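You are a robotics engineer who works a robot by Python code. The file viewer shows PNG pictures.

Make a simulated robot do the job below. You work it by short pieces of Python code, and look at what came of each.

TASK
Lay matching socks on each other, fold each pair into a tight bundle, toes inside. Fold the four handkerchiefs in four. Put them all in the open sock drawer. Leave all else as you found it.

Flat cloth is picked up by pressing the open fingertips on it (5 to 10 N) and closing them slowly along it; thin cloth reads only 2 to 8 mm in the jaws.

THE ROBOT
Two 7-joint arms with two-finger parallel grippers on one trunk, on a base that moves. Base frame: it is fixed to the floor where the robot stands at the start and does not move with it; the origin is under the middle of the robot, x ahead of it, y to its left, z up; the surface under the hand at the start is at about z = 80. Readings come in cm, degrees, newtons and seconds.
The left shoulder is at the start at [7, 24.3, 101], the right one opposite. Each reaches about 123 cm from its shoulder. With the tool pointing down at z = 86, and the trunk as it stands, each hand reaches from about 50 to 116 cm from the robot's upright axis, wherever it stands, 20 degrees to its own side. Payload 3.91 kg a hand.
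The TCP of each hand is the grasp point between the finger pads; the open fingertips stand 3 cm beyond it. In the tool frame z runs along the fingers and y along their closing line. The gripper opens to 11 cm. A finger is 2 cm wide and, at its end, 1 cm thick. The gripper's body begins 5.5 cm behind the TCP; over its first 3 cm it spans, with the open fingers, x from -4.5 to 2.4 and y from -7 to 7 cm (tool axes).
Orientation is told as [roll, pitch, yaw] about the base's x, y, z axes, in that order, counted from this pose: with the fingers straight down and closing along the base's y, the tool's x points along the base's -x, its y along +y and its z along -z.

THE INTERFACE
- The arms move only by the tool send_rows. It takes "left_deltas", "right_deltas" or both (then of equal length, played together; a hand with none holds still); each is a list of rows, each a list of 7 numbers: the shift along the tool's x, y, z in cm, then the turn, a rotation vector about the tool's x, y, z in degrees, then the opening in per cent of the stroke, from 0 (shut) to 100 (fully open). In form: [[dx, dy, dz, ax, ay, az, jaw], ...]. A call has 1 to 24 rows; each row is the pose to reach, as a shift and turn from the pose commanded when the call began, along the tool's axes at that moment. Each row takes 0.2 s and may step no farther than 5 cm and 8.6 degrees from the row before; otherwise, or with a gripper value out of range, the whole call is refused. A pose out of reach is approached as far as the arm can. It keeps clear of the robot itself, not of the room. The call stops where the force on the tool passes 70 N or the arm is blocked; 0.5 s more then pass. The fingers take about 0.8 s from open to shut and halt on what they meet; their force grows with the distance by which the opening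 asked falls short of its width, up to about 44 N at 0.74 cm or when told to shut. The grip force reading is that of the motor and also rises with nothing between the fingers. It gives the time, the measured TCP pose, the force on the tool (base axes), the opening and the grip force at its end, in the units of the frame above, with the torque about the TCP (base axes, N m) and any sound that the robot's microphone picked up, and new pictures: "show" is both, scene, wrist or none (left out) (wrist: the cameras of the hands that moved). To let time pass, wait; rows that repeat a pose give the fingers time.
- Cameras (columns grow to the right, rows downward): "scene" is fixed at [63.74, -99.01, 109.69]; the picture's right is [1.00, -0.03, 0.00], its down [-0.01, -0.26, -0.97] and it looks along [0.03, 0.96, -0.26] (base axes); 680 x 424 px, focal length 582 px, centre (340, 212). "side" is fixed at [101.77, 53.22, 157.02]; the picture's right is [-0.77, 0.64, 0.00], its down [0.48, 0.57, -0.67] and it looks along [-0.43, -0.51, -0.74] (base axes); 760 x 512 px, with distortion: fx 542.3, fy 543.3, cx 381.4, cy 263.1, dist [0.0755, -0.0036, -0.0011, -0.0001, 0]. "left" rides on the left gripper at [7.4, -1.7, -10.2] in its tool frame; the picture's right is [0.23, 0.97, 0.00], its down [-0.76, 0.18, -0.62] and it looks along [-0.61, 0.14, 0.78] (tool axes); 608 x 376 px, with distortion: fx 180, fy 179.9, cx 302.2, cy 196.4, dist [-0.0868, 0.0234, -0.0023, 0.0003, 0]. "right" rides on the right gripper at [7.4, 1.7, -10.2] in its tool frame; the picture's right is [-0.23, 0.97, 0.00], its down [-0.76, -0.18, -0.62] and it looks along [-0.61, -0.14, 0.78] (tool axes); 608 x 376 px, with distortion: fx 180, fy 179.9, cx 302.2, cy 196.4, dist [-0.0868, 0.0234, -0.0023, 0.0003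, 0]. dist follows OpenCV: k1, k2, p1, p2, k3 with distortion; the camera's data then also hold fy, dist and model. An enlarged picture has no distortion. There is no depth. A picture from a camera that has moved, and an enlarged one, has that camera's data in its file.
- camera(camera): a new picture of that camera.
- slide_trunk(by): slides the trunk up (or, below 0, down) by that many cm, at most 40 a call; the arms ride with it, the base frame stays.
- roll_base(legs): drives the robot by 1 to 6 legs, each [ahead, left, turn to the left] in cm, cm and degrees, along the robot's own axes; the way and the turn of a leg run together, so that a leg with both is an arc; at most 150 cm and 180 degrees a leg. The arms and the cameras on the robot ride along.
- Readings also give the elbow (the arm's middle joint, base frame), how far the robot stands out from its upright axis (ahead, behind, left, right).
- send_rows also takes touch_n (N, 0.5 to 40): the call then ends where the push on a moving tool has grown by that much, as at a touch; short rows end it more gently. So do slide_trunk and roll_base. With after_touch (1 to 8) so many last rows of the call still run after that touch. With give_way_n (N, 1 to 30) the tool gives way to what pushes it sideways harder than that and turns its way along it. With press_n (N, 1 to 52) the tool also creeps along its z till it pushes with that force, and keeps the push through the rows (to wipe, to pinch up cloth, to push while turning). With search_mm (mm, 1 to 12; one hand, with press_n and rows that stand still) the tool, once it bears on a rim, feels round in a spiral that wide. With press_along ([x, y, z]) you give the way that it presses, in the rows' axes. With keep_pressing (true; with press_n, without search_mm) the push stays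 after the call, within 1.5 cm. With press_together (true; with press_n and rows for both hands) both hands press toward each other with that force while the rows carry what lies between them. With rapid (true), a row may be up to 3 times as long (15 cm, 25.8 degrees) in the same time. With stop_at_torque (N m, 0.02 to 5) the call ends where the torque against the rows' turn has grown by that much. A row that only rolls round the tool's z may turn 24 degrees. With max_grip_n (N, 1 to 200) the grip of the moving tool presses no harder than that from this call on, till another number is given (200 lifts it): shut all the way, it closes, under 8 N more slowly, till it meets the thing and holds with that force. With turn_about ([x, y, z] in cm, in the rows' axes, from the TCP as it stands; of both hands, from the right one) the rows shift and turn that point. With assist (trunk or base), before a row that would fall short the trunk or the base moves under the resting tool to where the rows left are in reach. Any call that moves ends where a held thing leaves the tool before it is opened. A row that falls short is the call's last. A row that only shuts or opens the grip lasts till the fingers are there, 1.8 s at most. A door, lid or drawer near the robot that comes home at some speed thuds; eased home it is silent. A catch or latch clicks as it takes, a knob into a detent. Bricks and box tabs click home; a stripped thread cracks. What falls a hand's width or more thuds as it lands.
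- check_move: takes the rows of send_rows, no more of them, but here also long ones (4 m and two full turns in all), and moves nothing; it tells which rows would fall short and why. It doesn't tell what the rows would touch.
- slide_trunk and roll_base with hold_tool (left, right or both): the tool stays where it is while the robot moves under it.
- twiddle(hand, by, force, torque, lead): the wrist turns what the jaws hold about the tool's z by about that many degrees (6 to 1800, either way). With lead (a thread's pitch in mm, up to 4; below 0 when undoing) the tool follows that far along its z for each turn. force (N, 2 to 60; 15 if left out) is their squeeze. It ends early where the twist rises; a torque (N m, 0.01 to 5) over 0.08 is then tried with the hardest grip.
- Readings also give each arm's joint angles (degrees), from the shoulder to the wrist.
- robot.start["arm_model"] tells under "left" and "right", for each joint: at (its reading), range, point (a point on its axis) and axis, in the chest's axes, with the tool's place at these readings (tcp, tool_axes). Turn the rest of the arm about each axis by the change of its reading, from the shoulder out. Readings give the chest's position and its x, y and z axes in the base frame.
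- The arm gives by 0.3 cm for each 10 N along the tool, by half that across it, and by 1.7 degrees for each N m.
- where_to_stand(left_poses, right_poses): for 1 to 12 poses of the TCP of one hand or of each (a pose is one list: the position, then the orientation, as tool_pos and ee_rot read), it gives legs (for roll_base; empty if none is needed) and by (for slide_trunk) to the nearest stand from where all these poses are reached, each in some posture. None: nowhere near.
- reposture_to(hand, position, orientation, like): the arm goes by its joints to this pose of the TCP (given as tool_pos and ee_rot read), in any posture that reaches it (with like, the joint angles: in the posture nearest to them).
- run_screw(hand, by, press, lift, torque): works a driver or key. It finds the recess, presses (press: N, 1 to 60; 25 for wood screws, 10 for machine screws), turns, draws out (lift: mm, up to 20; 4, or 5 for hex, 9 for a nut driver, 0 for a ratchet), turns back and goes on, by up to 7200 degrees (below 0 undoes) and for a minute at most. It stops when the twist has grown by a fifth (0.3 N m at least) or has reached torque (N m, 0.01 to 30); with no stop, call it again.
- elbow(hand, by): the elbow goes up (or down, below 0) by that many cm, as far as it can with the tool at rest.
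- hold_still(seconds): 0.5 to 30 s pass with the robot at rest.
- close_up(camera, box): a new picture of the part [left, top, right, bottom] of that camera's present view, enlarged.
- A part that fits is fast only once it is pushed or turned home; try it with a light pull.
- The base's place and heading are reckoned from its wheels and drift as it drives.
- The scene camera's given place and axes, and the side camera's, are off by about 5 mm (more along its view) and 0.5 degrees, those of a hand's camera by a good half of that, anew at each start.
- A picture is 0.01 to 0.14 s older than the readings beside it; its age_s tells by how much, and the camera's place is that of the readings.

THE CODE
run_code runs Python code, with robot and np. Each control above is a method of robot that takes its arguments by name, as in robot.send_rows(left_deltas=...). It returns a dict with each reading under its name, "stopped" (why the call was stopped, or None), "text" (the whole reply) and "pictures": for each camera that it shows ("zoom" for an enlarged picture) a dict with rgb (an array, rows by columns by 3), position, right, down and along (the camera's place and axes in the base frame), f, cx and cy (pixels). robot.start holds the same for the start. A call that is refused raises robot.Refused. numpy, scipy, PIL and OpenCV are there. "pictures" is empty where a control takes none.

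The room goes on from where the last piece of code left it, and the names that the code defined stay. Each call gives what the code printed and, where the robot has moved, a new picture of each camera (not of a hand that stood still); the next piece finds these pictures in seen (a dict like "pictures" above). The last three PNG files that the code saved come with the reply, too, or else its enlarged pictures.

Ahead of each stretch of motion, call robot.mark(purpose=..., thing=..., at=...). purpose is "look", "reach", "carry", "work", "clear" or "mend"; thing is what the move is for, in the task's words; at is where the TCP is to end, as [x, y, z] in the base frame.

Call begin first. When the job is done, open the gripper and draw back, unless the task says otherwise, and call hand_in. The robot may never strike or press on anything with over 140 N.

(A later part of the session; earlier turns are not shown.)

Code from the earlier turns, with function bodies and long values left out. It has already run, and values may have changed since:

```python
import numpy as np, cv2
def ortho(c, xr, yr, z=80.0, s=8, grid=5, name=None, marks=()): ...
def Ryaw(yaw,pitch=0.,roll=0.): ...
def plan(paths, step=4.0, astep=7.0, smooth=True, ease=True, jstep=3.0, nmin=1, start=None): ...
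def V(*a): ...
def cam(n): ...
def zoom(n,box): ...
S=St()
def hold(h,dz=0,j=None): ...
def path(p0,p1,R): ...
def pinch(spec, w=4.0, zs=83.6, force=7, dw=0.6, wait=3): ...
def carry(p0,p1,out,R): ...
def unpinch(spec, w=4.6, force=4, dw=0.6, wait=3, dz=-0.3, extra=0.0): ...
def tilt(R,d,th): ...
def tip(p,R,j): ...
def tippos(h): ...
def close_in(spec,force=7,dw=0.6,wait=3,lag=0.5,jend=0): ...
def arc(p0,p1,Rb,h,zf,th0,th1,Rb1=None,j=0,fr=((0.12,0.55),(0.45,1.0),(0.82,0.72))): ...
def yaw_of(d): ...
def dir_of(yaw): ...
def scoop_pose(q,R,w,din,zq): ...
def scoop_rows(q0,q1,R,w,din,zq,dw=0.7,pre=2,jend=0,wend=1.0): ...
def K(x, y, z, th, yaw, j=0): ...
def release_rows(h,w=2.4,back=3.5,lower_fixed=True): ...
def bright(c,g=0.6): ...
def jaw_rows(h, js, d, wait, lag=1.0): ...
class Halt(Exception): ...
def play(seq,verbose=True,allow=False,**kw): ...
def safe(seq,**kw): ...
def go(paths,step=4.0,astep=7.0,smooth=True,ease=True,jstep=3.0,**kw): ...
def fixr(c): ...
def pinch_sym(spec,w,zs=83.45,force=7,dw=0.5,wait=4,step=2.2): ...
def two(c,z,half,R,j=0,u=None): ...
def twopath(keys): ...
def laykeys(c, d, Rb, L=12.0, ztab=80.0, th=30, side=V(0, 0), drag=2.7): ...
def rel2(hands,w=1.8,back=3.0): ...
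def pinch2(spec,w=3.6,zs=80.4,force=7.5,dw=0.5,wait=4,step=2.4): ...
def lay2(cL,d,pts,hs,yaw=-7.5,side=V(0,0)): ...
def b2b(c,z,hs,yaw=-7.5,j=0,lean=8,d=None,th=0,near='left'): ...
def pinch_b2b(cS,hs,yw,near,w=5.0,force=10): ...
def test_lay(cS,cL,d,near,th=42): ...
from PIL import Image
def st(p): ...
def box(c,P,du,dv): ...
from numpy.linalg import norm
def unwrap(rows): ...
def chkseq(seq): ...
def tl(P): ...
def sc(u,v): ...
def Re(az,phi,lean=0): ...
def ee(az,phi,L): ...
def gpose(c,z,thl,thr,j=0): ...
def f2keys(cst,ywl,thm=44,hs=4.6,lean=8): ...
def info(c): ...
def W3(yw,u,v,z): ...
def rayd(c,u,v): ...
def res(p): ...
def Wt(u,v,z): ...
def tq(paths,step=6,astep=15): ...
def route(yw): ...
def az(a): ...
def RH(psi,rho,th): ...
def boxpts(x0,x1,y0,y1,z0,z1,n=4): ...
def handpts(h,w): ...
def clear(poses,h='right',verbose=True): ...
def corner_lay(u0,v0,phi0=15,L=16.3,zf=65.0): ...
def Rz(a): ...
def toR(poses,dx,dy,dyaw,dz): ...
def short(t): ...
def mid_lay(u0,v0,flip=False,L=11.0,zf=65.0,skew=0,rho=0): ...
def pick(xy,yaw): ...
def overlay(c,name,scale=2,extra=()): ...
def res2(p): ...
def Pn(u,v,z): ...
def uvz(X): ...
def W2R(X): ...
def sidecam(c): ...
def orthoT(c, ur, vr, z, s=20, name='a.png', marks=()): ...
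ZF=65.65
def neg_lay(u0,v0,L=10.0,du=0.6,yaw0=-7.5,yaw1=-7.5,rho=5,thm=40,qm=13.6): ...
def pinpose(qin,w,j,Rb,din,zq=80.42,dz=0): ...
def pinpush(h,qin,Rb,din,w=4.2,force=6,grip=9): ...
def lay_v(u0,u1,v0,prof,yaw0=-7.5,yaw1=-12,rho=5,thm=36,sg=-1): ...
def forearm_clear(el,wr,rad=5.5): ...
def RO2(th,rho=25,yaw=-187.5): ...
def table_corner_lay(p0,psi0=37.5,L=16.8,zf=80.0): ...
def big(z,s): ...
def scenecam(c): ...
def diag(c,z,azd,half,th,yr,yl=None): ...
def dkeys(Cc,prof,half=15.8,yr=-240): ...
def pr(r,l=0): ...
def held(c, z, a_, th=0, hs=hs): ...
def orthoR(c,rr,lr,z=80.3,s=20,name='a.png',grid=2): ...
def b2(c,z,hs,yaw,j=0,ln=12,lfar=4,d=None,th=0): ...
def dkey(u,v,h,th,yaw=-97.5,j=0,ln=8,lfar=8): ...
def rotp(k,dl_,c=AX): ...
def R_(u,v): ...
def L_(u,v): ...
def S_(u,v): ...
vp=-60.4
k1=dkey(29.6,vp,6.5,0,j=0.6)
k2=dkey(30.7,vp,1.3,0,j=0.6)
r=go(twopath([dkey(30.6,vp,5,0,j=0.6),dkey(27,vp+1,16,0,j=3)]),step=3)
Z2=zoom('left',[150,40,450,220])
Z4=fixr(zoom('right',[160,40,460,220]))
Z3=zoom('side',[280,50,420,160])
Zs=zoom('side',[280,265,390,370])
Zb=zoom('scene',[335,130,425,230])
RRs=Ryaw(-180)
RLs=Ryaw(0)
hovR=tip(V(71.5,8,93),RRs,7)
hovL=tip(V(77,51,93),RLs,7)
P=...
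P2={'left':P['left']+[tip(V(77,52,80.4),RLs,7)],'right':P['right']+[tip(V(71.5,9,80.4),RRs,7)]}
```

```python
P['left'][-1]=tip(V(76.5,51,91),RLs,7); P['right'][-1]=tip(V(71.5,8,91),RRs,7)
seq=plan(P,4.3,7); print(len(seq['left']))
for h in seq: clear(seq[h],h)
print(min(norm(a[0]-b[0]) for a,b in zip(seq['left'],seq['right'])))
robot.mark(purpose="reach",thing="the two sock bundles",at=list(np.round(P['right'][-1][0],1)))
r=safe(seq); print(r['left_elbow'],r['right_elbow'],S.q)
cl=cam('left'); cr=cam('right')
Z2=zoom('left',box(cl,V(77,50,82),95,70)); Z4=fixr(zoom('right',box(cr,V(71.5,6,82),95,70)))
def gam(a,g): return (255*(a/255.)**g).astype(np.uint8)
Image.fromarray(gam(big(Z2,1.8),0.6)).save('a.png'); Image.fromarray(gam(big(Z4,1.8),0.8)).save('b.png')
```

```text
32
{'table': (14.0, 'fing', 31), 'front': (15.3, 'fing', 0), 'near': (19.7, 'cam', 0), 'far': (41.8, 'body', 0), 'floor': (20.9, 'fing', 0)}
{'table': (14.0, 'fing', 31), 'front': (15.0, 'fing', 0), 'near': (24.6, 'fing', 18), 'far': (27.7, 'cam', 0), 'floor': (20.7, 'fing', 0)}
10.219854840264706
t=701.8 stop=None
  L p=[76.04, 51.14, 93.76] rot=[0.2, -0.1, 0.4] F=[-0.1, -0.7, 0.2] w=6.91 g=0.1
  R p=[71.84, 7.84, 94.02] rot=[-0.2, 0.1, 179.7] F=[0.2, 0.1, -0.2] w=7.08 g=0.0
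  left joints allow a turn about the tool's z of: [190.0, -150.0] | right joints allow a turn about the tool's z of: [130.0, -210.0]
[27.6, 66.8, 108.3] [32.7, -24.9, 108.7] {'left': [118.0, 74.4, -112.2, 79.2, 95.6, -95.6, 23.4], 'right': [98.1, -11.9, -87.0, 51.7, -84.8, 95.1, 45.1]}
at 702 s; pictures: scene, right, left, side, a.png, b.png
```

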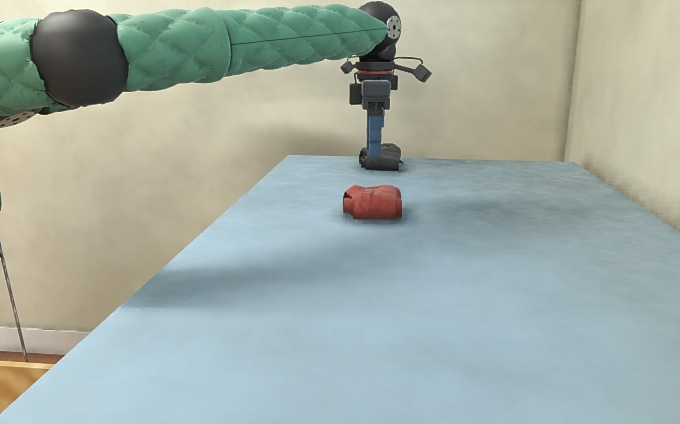

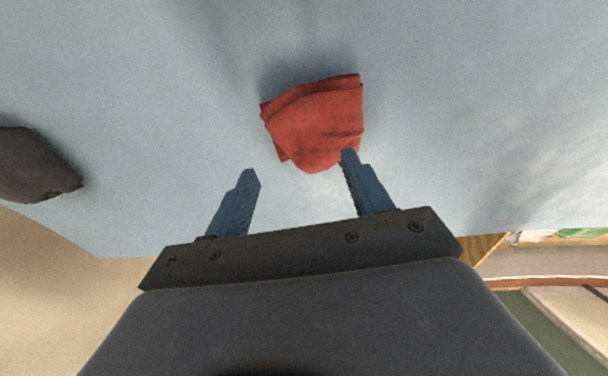

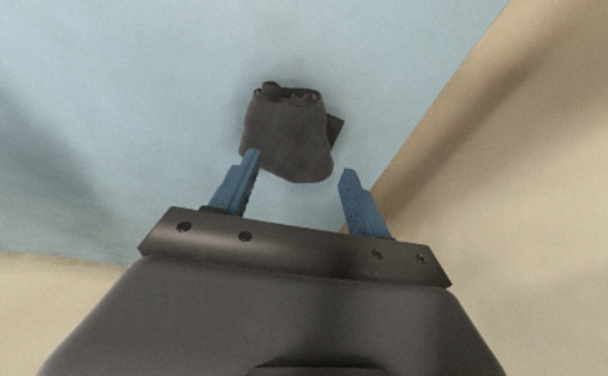

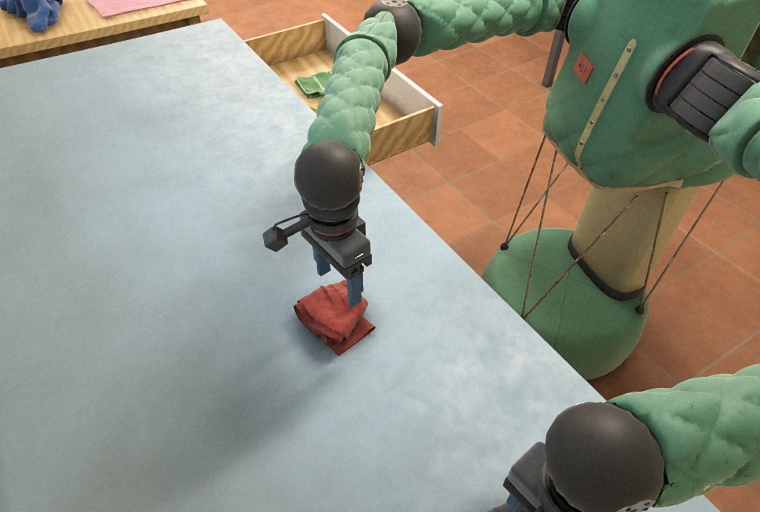

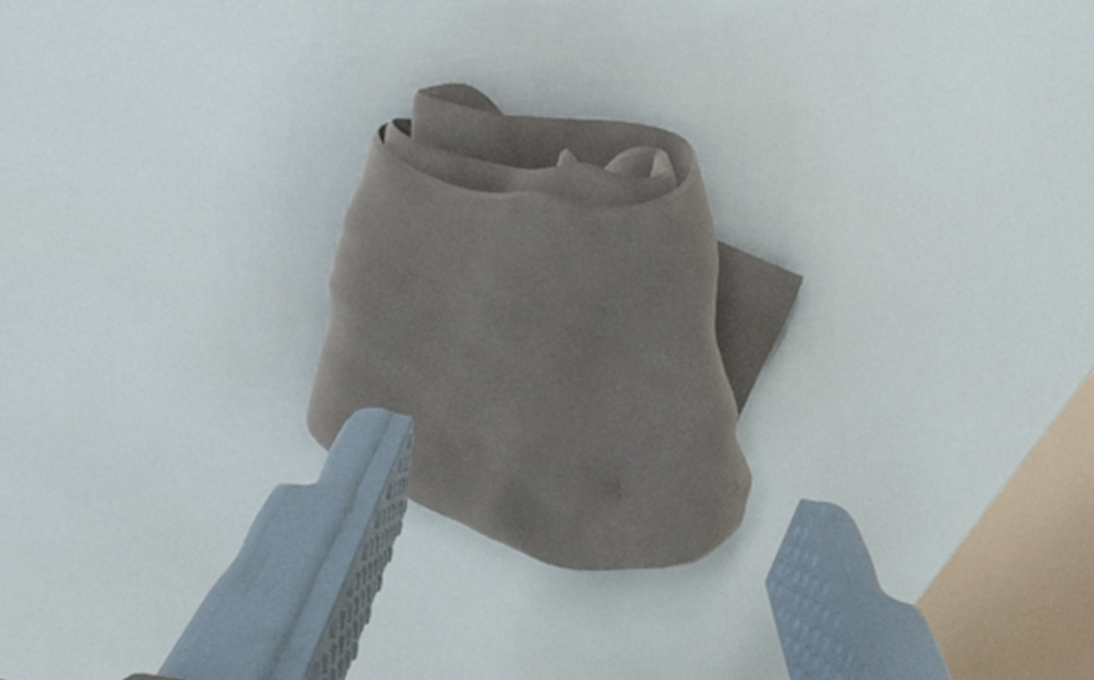

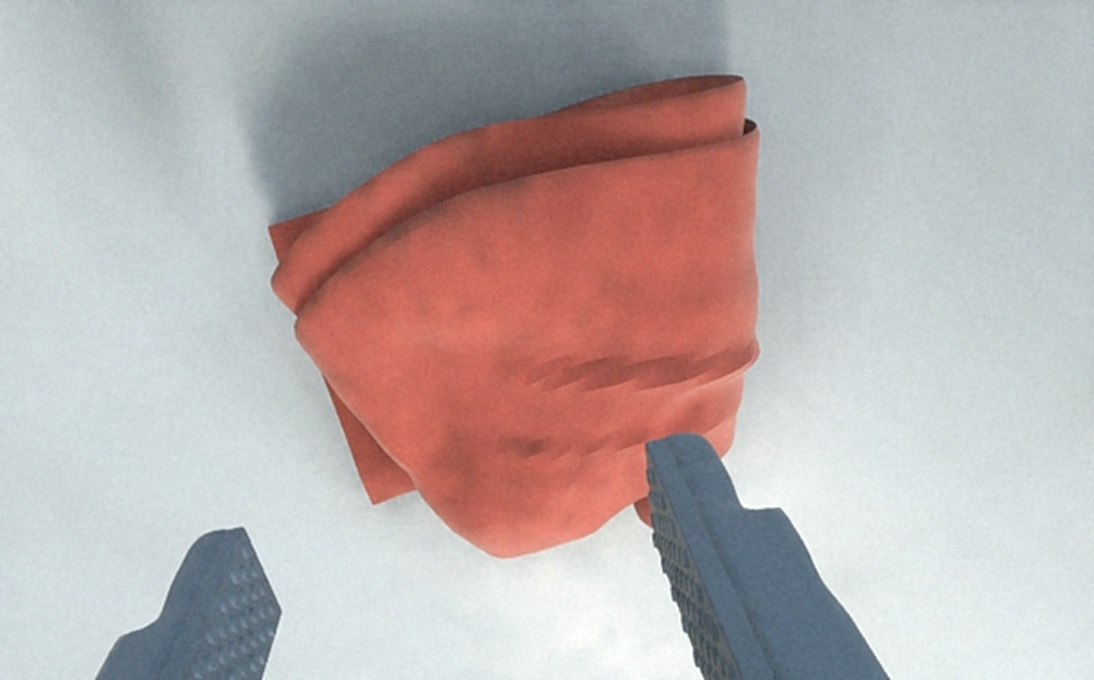

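```python
ims=[]
for c,xr,yr,g in ((Z2,(68,88),(41,59),0.6),(Z4,(62,82),(-3,15),0.8)):
    row=[]
    for z in (80.3,82.7):
        c2=dict(c); c2['rgb']=gam(c['rgb'],g)
        ortho(c2,xr,yr,z=z,s=32,grid=2,name='t.png'); row.append(np.array(Image.open('t.png').convert('RGB')))
    ims.append(np.hstack(row))
Image.fromarray(ims[0]).save('a.png'); Image.fromarray(ims[1]).save('b.png')
Zs=zoom('side',[310,310,390,365]); Image.fromarray(gam(big(Zs,1.4),0.7)).save('c.png')
```

```text
at 702 s; pictures: a.png, b.png, c.png
```

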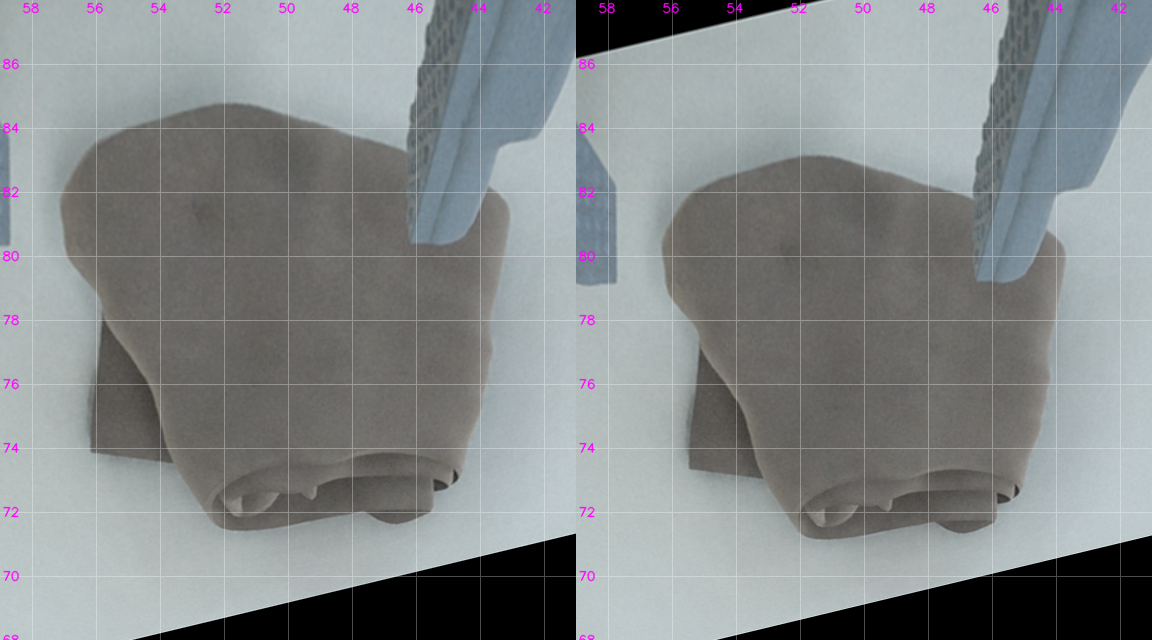

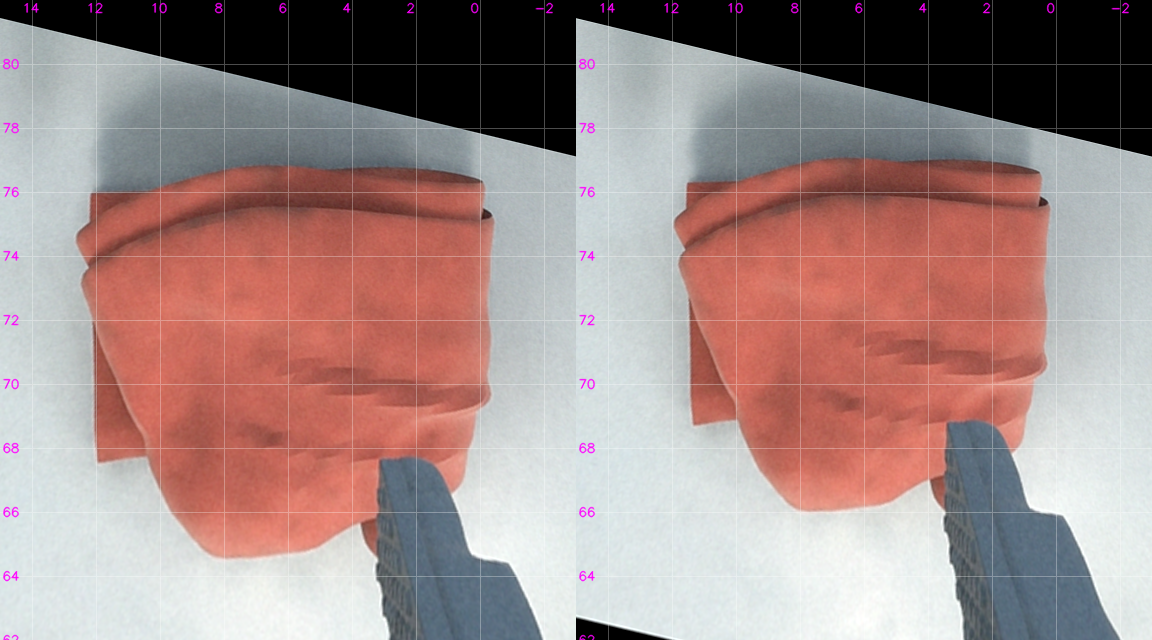

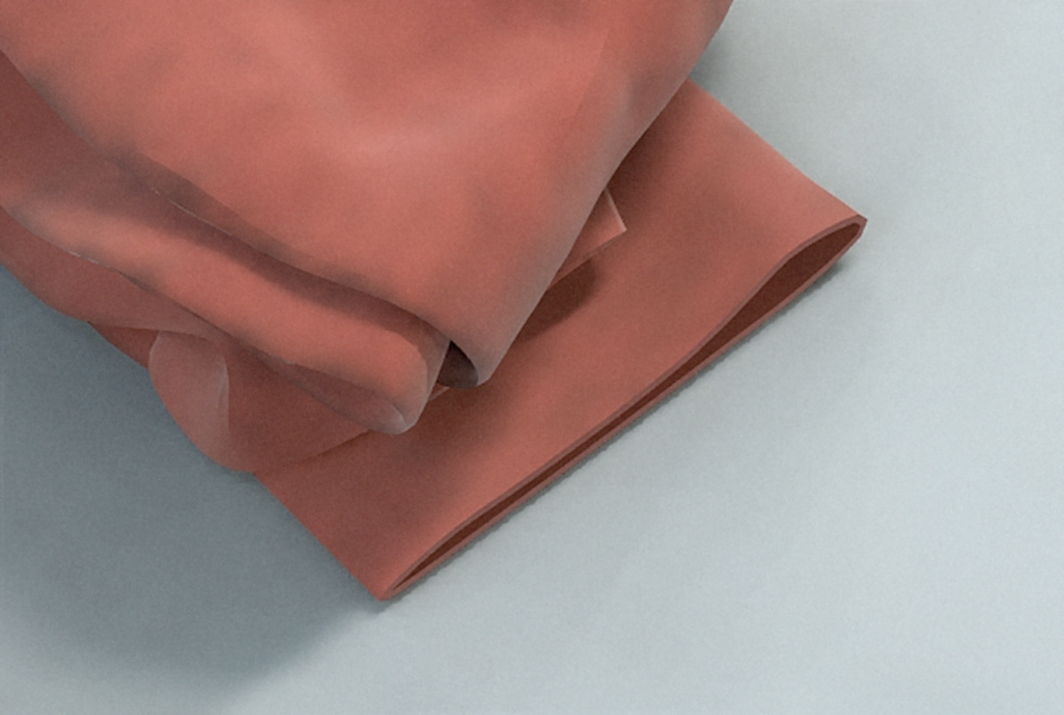

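```python
RRs=Ryaw(-175); cRed=V(71.0,5.45)
robot.mark(purpose="reach",thing="red sock bundle",at=[71.0,5.45,83.4])
go({'right':[tip(V(71.2,5.9,87.3),RRs,11),tip(V(*cRed,85.6),RRs,11),tip(V(*cRed,83),RRs,11),tip(V(*cRed,80.7),RRs,11)]},step=1.6,jstep=2.0)
Z4=zoom('right',[170,60,430,230]); Image.fromarray(gam(big(Z4,1.8),0.8)).save('a.png')
Zb=zoom('scene',[325,165,425,230]); Image.fromarray(big(Zb,1.5)).save('b.png')
Zs=zoom('side',[280,265,390,370]); Image.fromarray(big(Zs,1.3)).save('c.png')
```

```text
t=703.7 stop=None
  R p=[71.31, 5.28, 83.75] rot=[0.0, -0.1, -175.3] F=[0.3, 0.1, -0.2] w=11.0 g=0.1
  right joints allow a turn about the tool's z of: [130.0, -210.0]
at 704 s; pictures: scene, right, side, a.png, b.png, c.png
```

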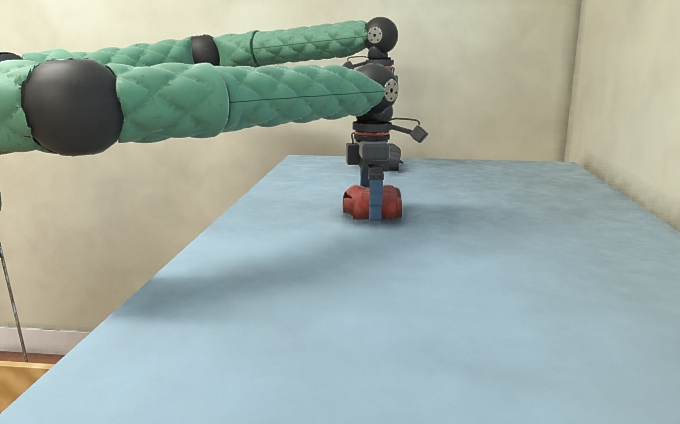

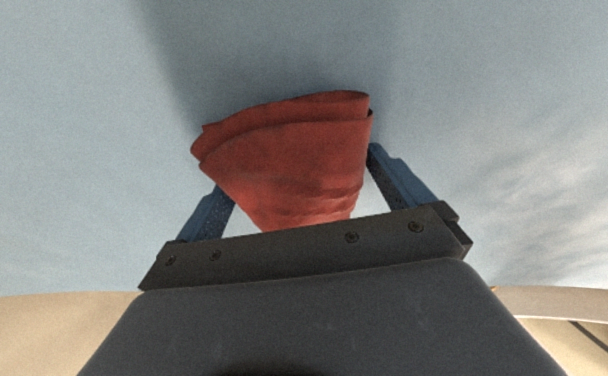

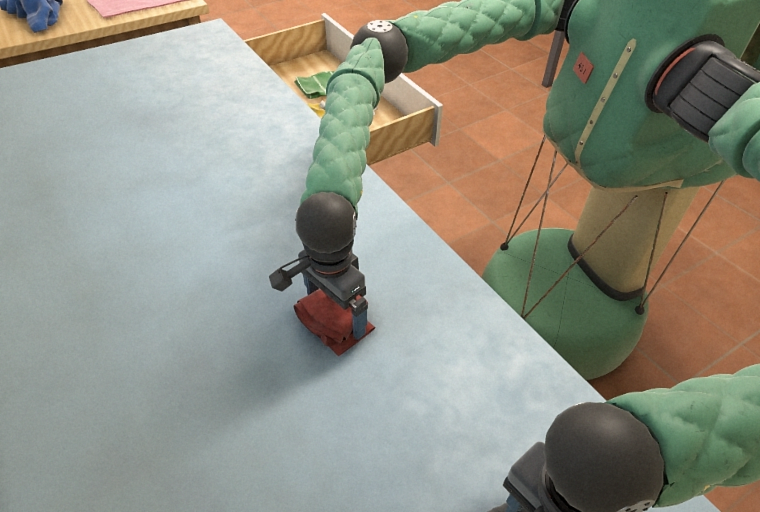

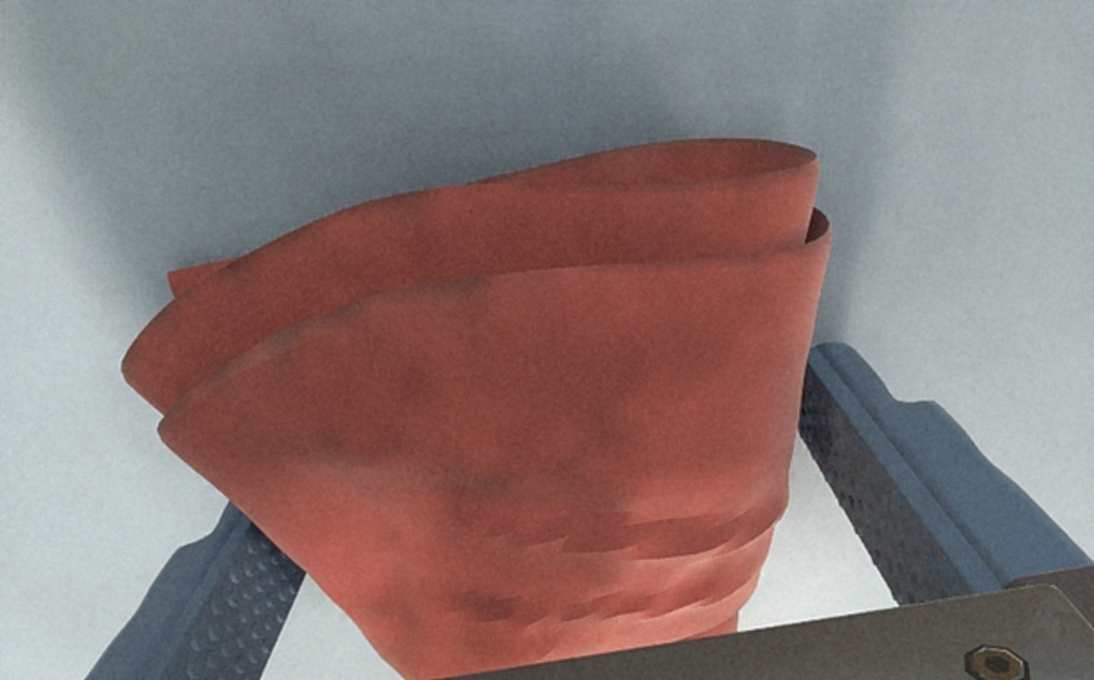

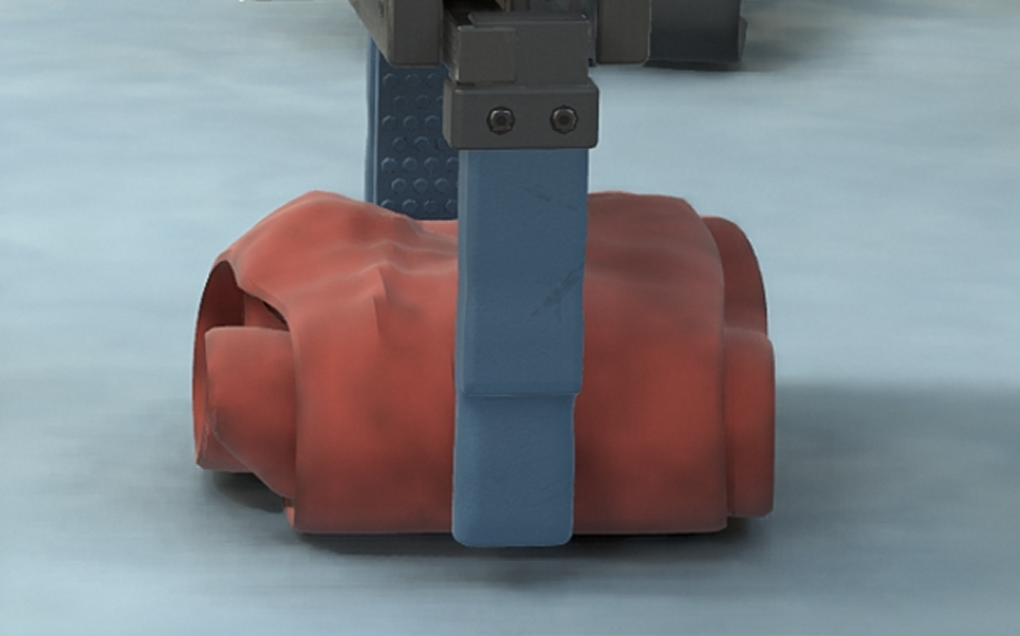

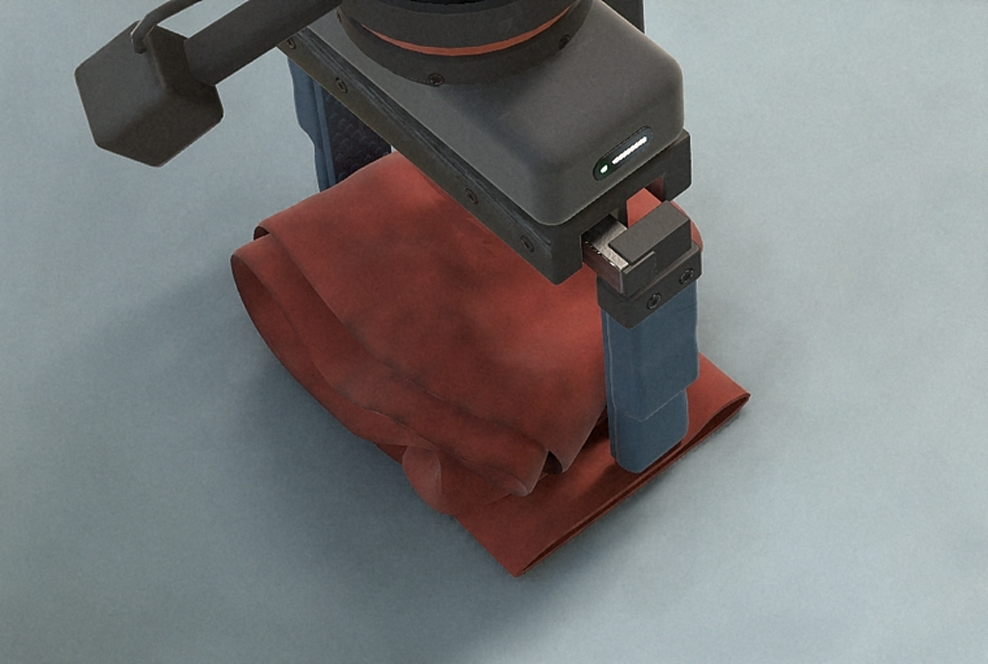

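```python
dy=-dir_of(-175); print(dy)
js=list(np.arange(10.45,5.4,-0.55))+[5.5,5.5]
r=play({'right':jaw_rows('right',js,dy,4)},press_n=4)
print(tippos('right'))
Z4=zoom('right',[170,60,430,230]); Image.fromarray(gam(big(Z4,1.8),0.8)).save('a.png')
Zb=zoom('scene',[325,150,425,230]); Image.fromarray(big(Zb,1.5)).save('b.png')
Zs=zoom('side',[280,265,390,370]); Image.fromarray(big(Zs,1.3)).save('c.png')
```

```text
[-0.08715574  0.9961947 ]
t=707.3 stop=None
  R p=[71.12, 7.9, 83.24] rot=[-0.4, 0.0, -175.3] F=[0.2, -1.1, 4.5] w=5.41 g=0.7
  right joints allow a turn about the tool's z of: [130.0, -210.0]
[71.1182839   7.92087336 80.24007311]
at 708 s; pictures: scene, right, side, a.png, b.png, c.png
```

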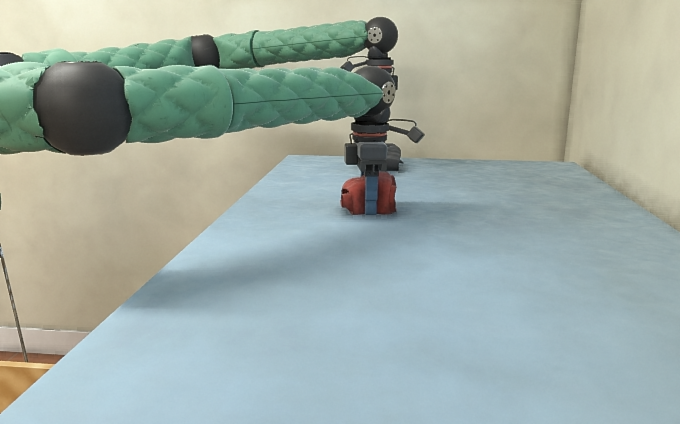

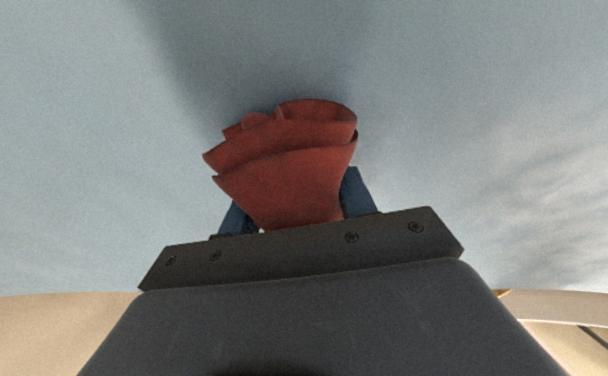

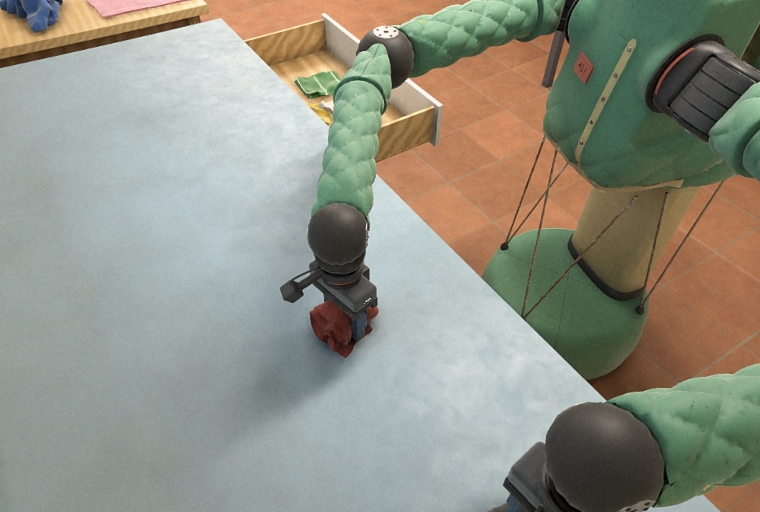

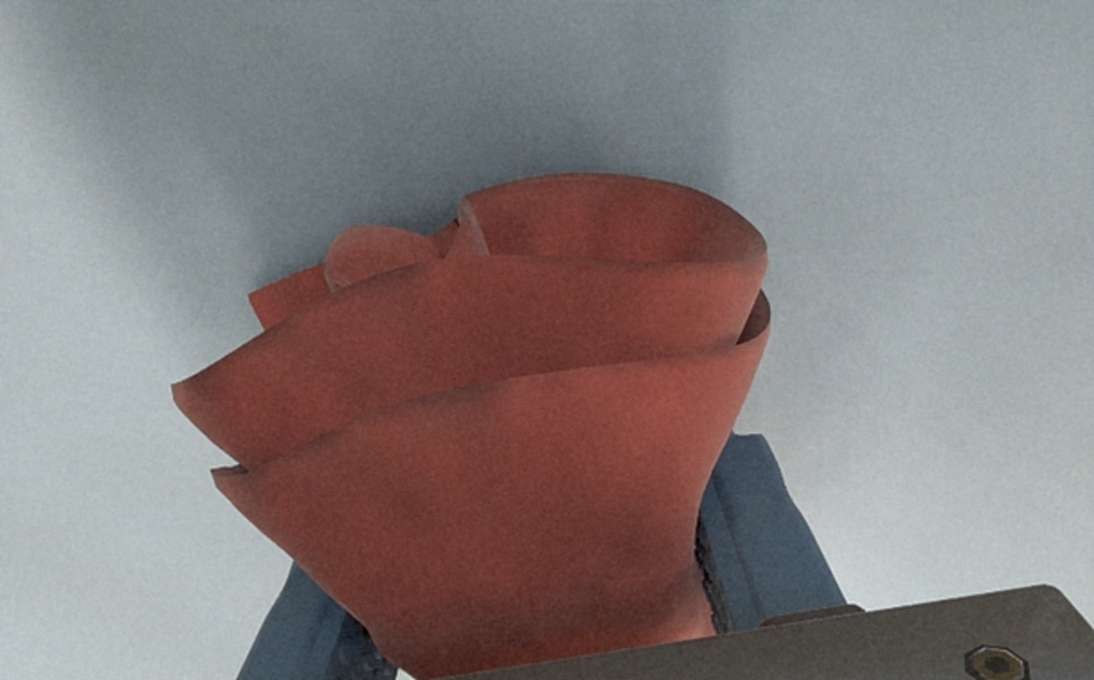

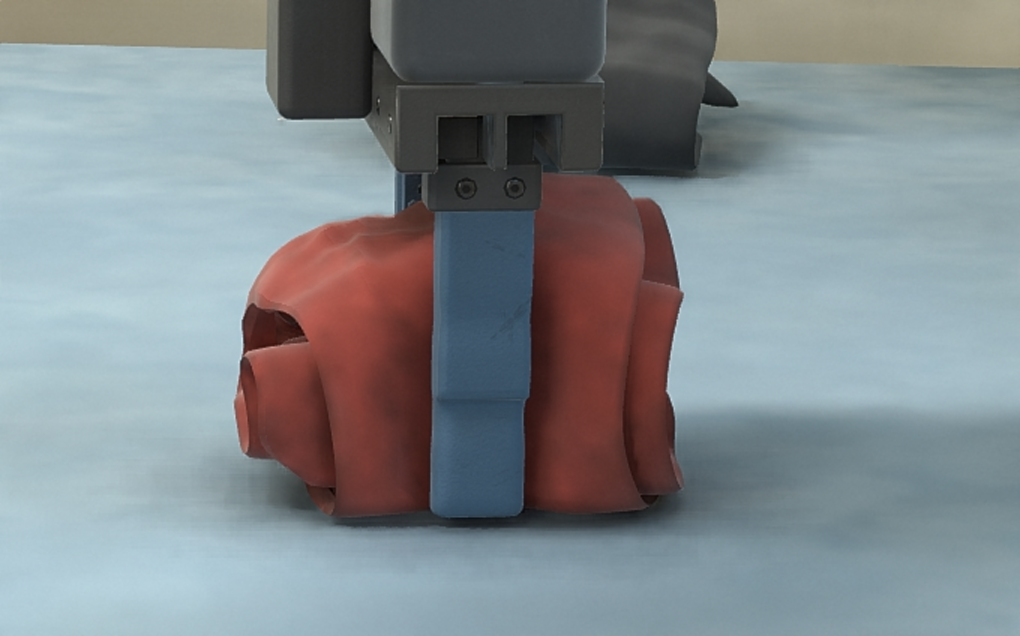

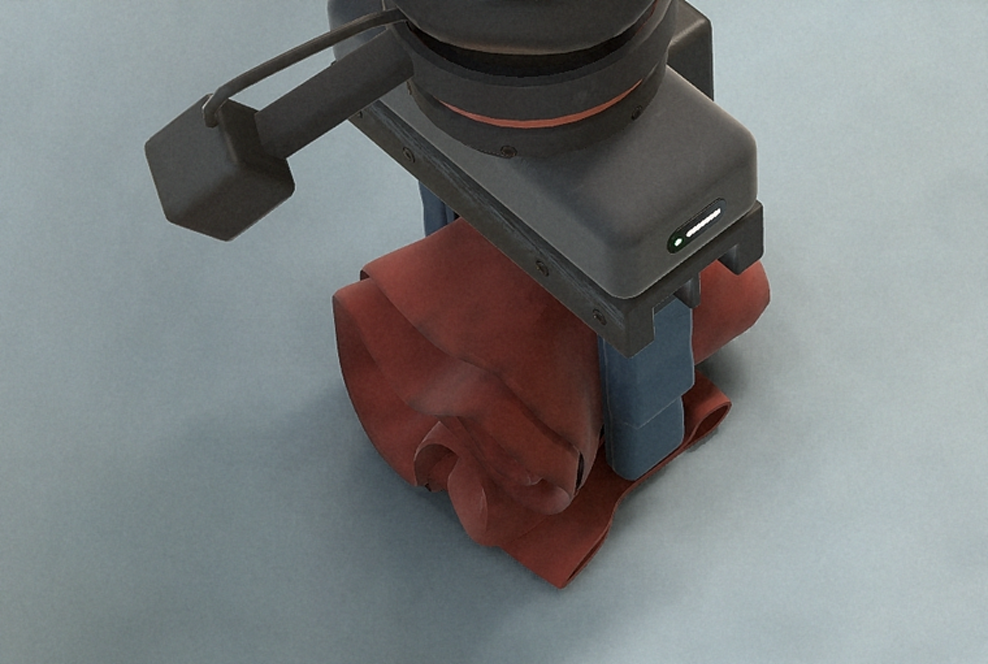

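```python
r=play({'right':jaw_rows('right',[5.0,4.5,4.0,4.0],dy,0)})
robot.mark(purpose="carry",thing="red sock bundle",at=list(np.round(V(*Wt(26,-90,0)[:2],ZF+4),1)))
r=go({'right':[hold('right',2),hold('right',7)]},step=1.5)
Z4=zoom('right',[170,60,430,230]); Image.fromarray(gam(big(Z4,1.8),0.8)).save('a.png')
Zb=zoom('scene',[315,120,435,230]); Image.fromarray(big(Zb,1.5)).save('b.png')
Zs=zoom('side',[280,255,390,370]); Image.fromarray(big(Zs,1.3)).save('c.png')
```

```text
t=709.2 stop=None
  R p=[71.03, 8.77, 83.26] rot=[-0.1, -0.1, -175.4] F=[0.3, -1.4, 4.4] w=3.92 g=1.2
  right joints allow a turn about the tool's z of: [130.0, -210.0]
t=710.9 stop=None
  R p=[70.97, 8.83, 90.06] rot=[-0.1, -0.2, -175.4] F=[0.5, -0.1, -0.3] w=3.89 g=0.7
  right joints allow a turn about the tool's z of: [130.0, -210.0]
at 711 s; pictures: scene, right, side, a.png, b.png, c.png
```

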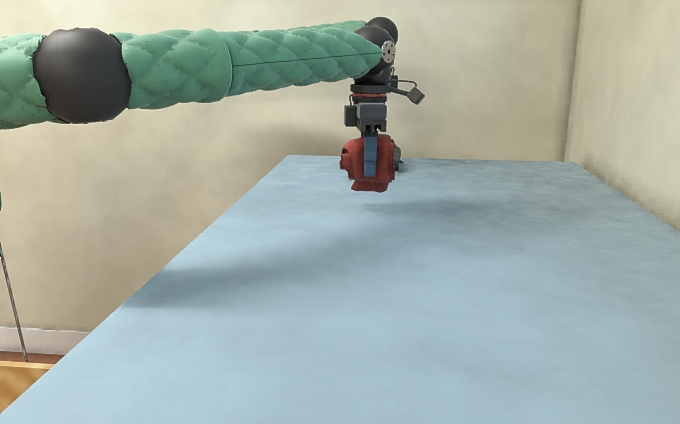

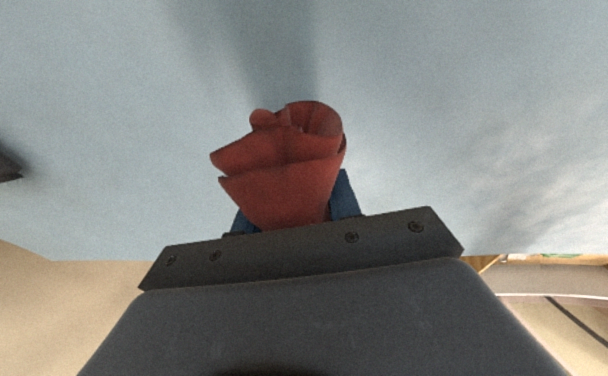

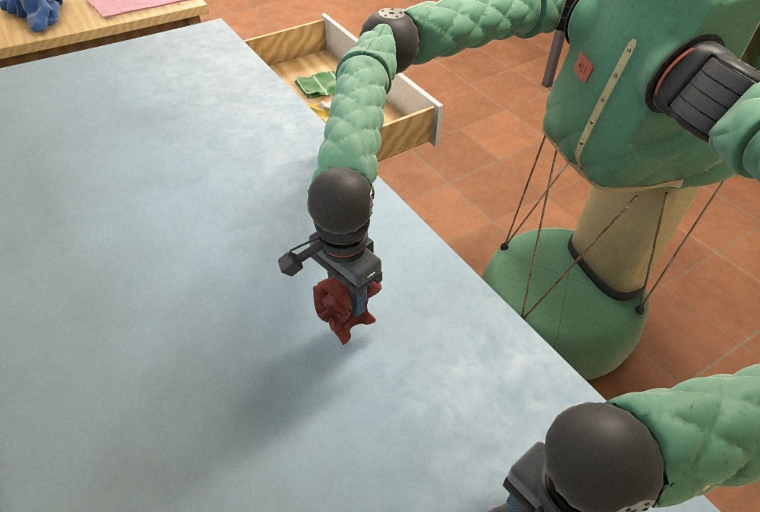

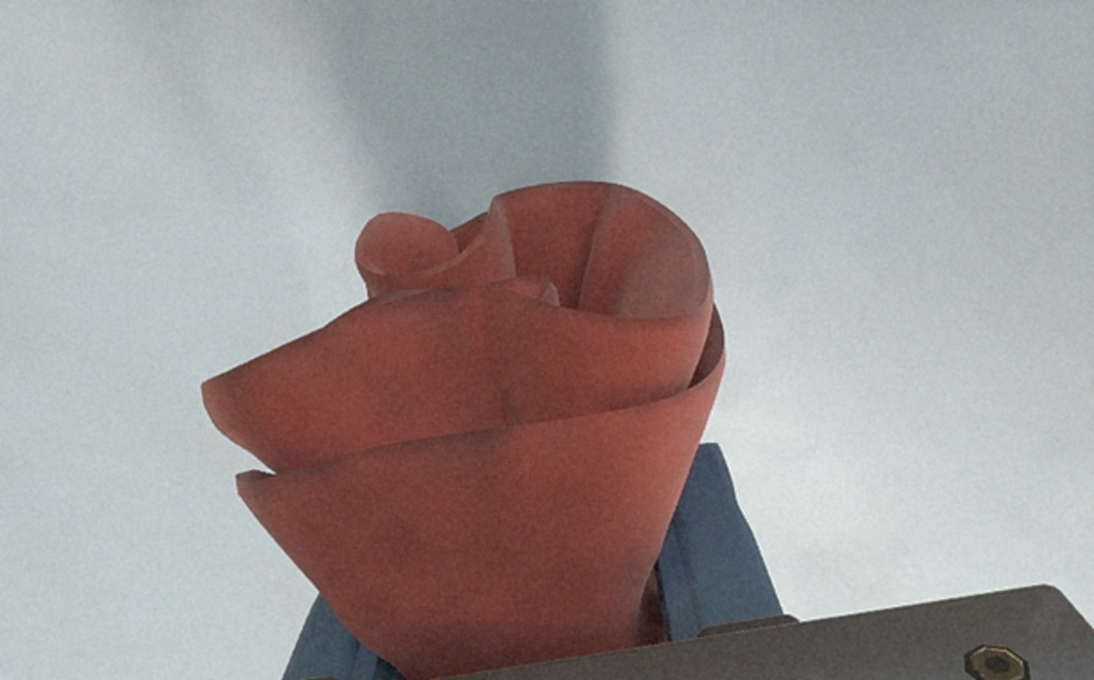

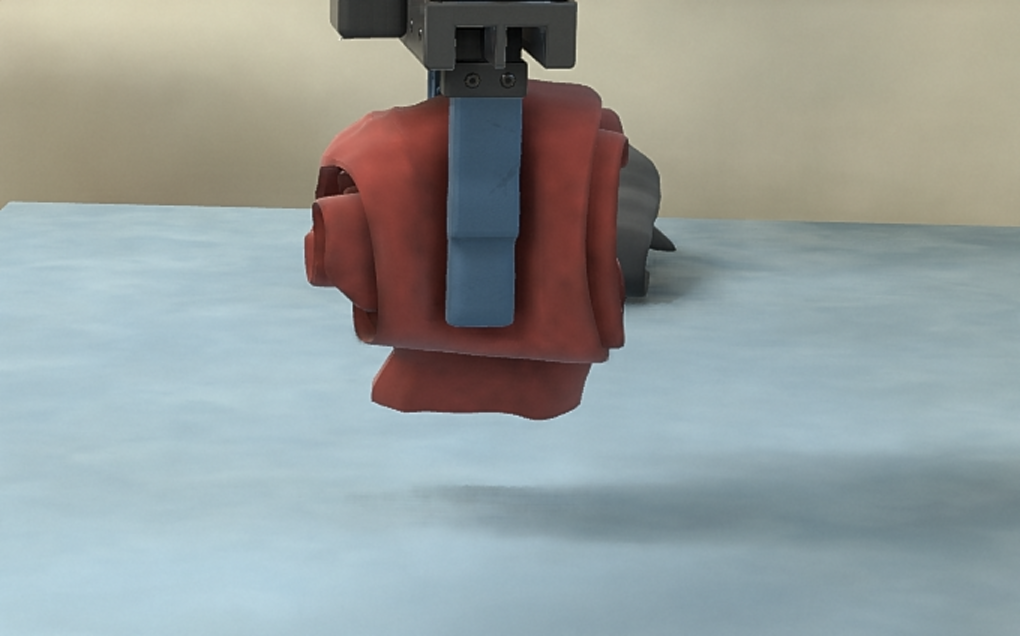

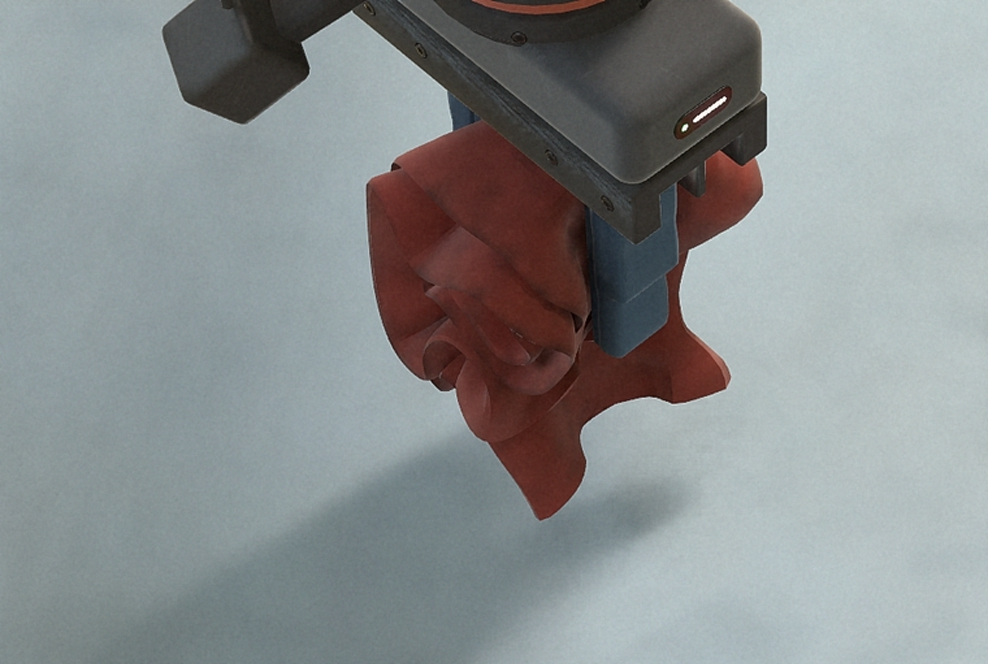

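```python
RLs=Ryaw(6); cBk=V(76.5,49.45)
robot.mark(purpose="reach",thing="black sock bundle",at=[76.4,49.5,83.4])
sl=plan({'left':[tip(V(76.5,49.8,88),RLs,11),tip(V(*cBk,86.3),RLs,11),tip(V(*cBk,83),RLs,11),tip(V(*cBk,80.9),RLs,11)]},1.6,7,jstep=2.0)['left']
sr=[hold('right',0,j) for j in np.interp(np.arange(len(sl)),[0,3],[3.5,2.8])]
r=safe({'left':sl,'right':sr})
print(tippos('left'))
Z2=zoom('left',[170,40,430,230]); Image.fromarray(gam(big(Z2,1.8),0.6)).save('a.png')
Zb=zoom('scene',[315,120,435,230]); Image.fromarray(big(Zb,1.5)).save('b.png')
```

```text
t=713.0 stop=None
  L p=[76.02, 49.56, 83.64] rot=[0.0, 0.1, 6.4] F=[-0.1, -1.1, 1.5] w=11.0 g=0.1
  R p=[70.95, 8.8, 90.1] rot=[0.0, 0.0, -175.4] F=[0.3, 0.2, -0.1] w=2.68 g=3.6
  left joints allow a turn about the tool's z of: [200.0, -140.0] | right joints allow a turn about the tool's z of: [130.0, -210.0]
[76.01479665 49.55941635 80.64000457]
at 713 s; pictures: scene, right, left, side, a.png, b.png
```

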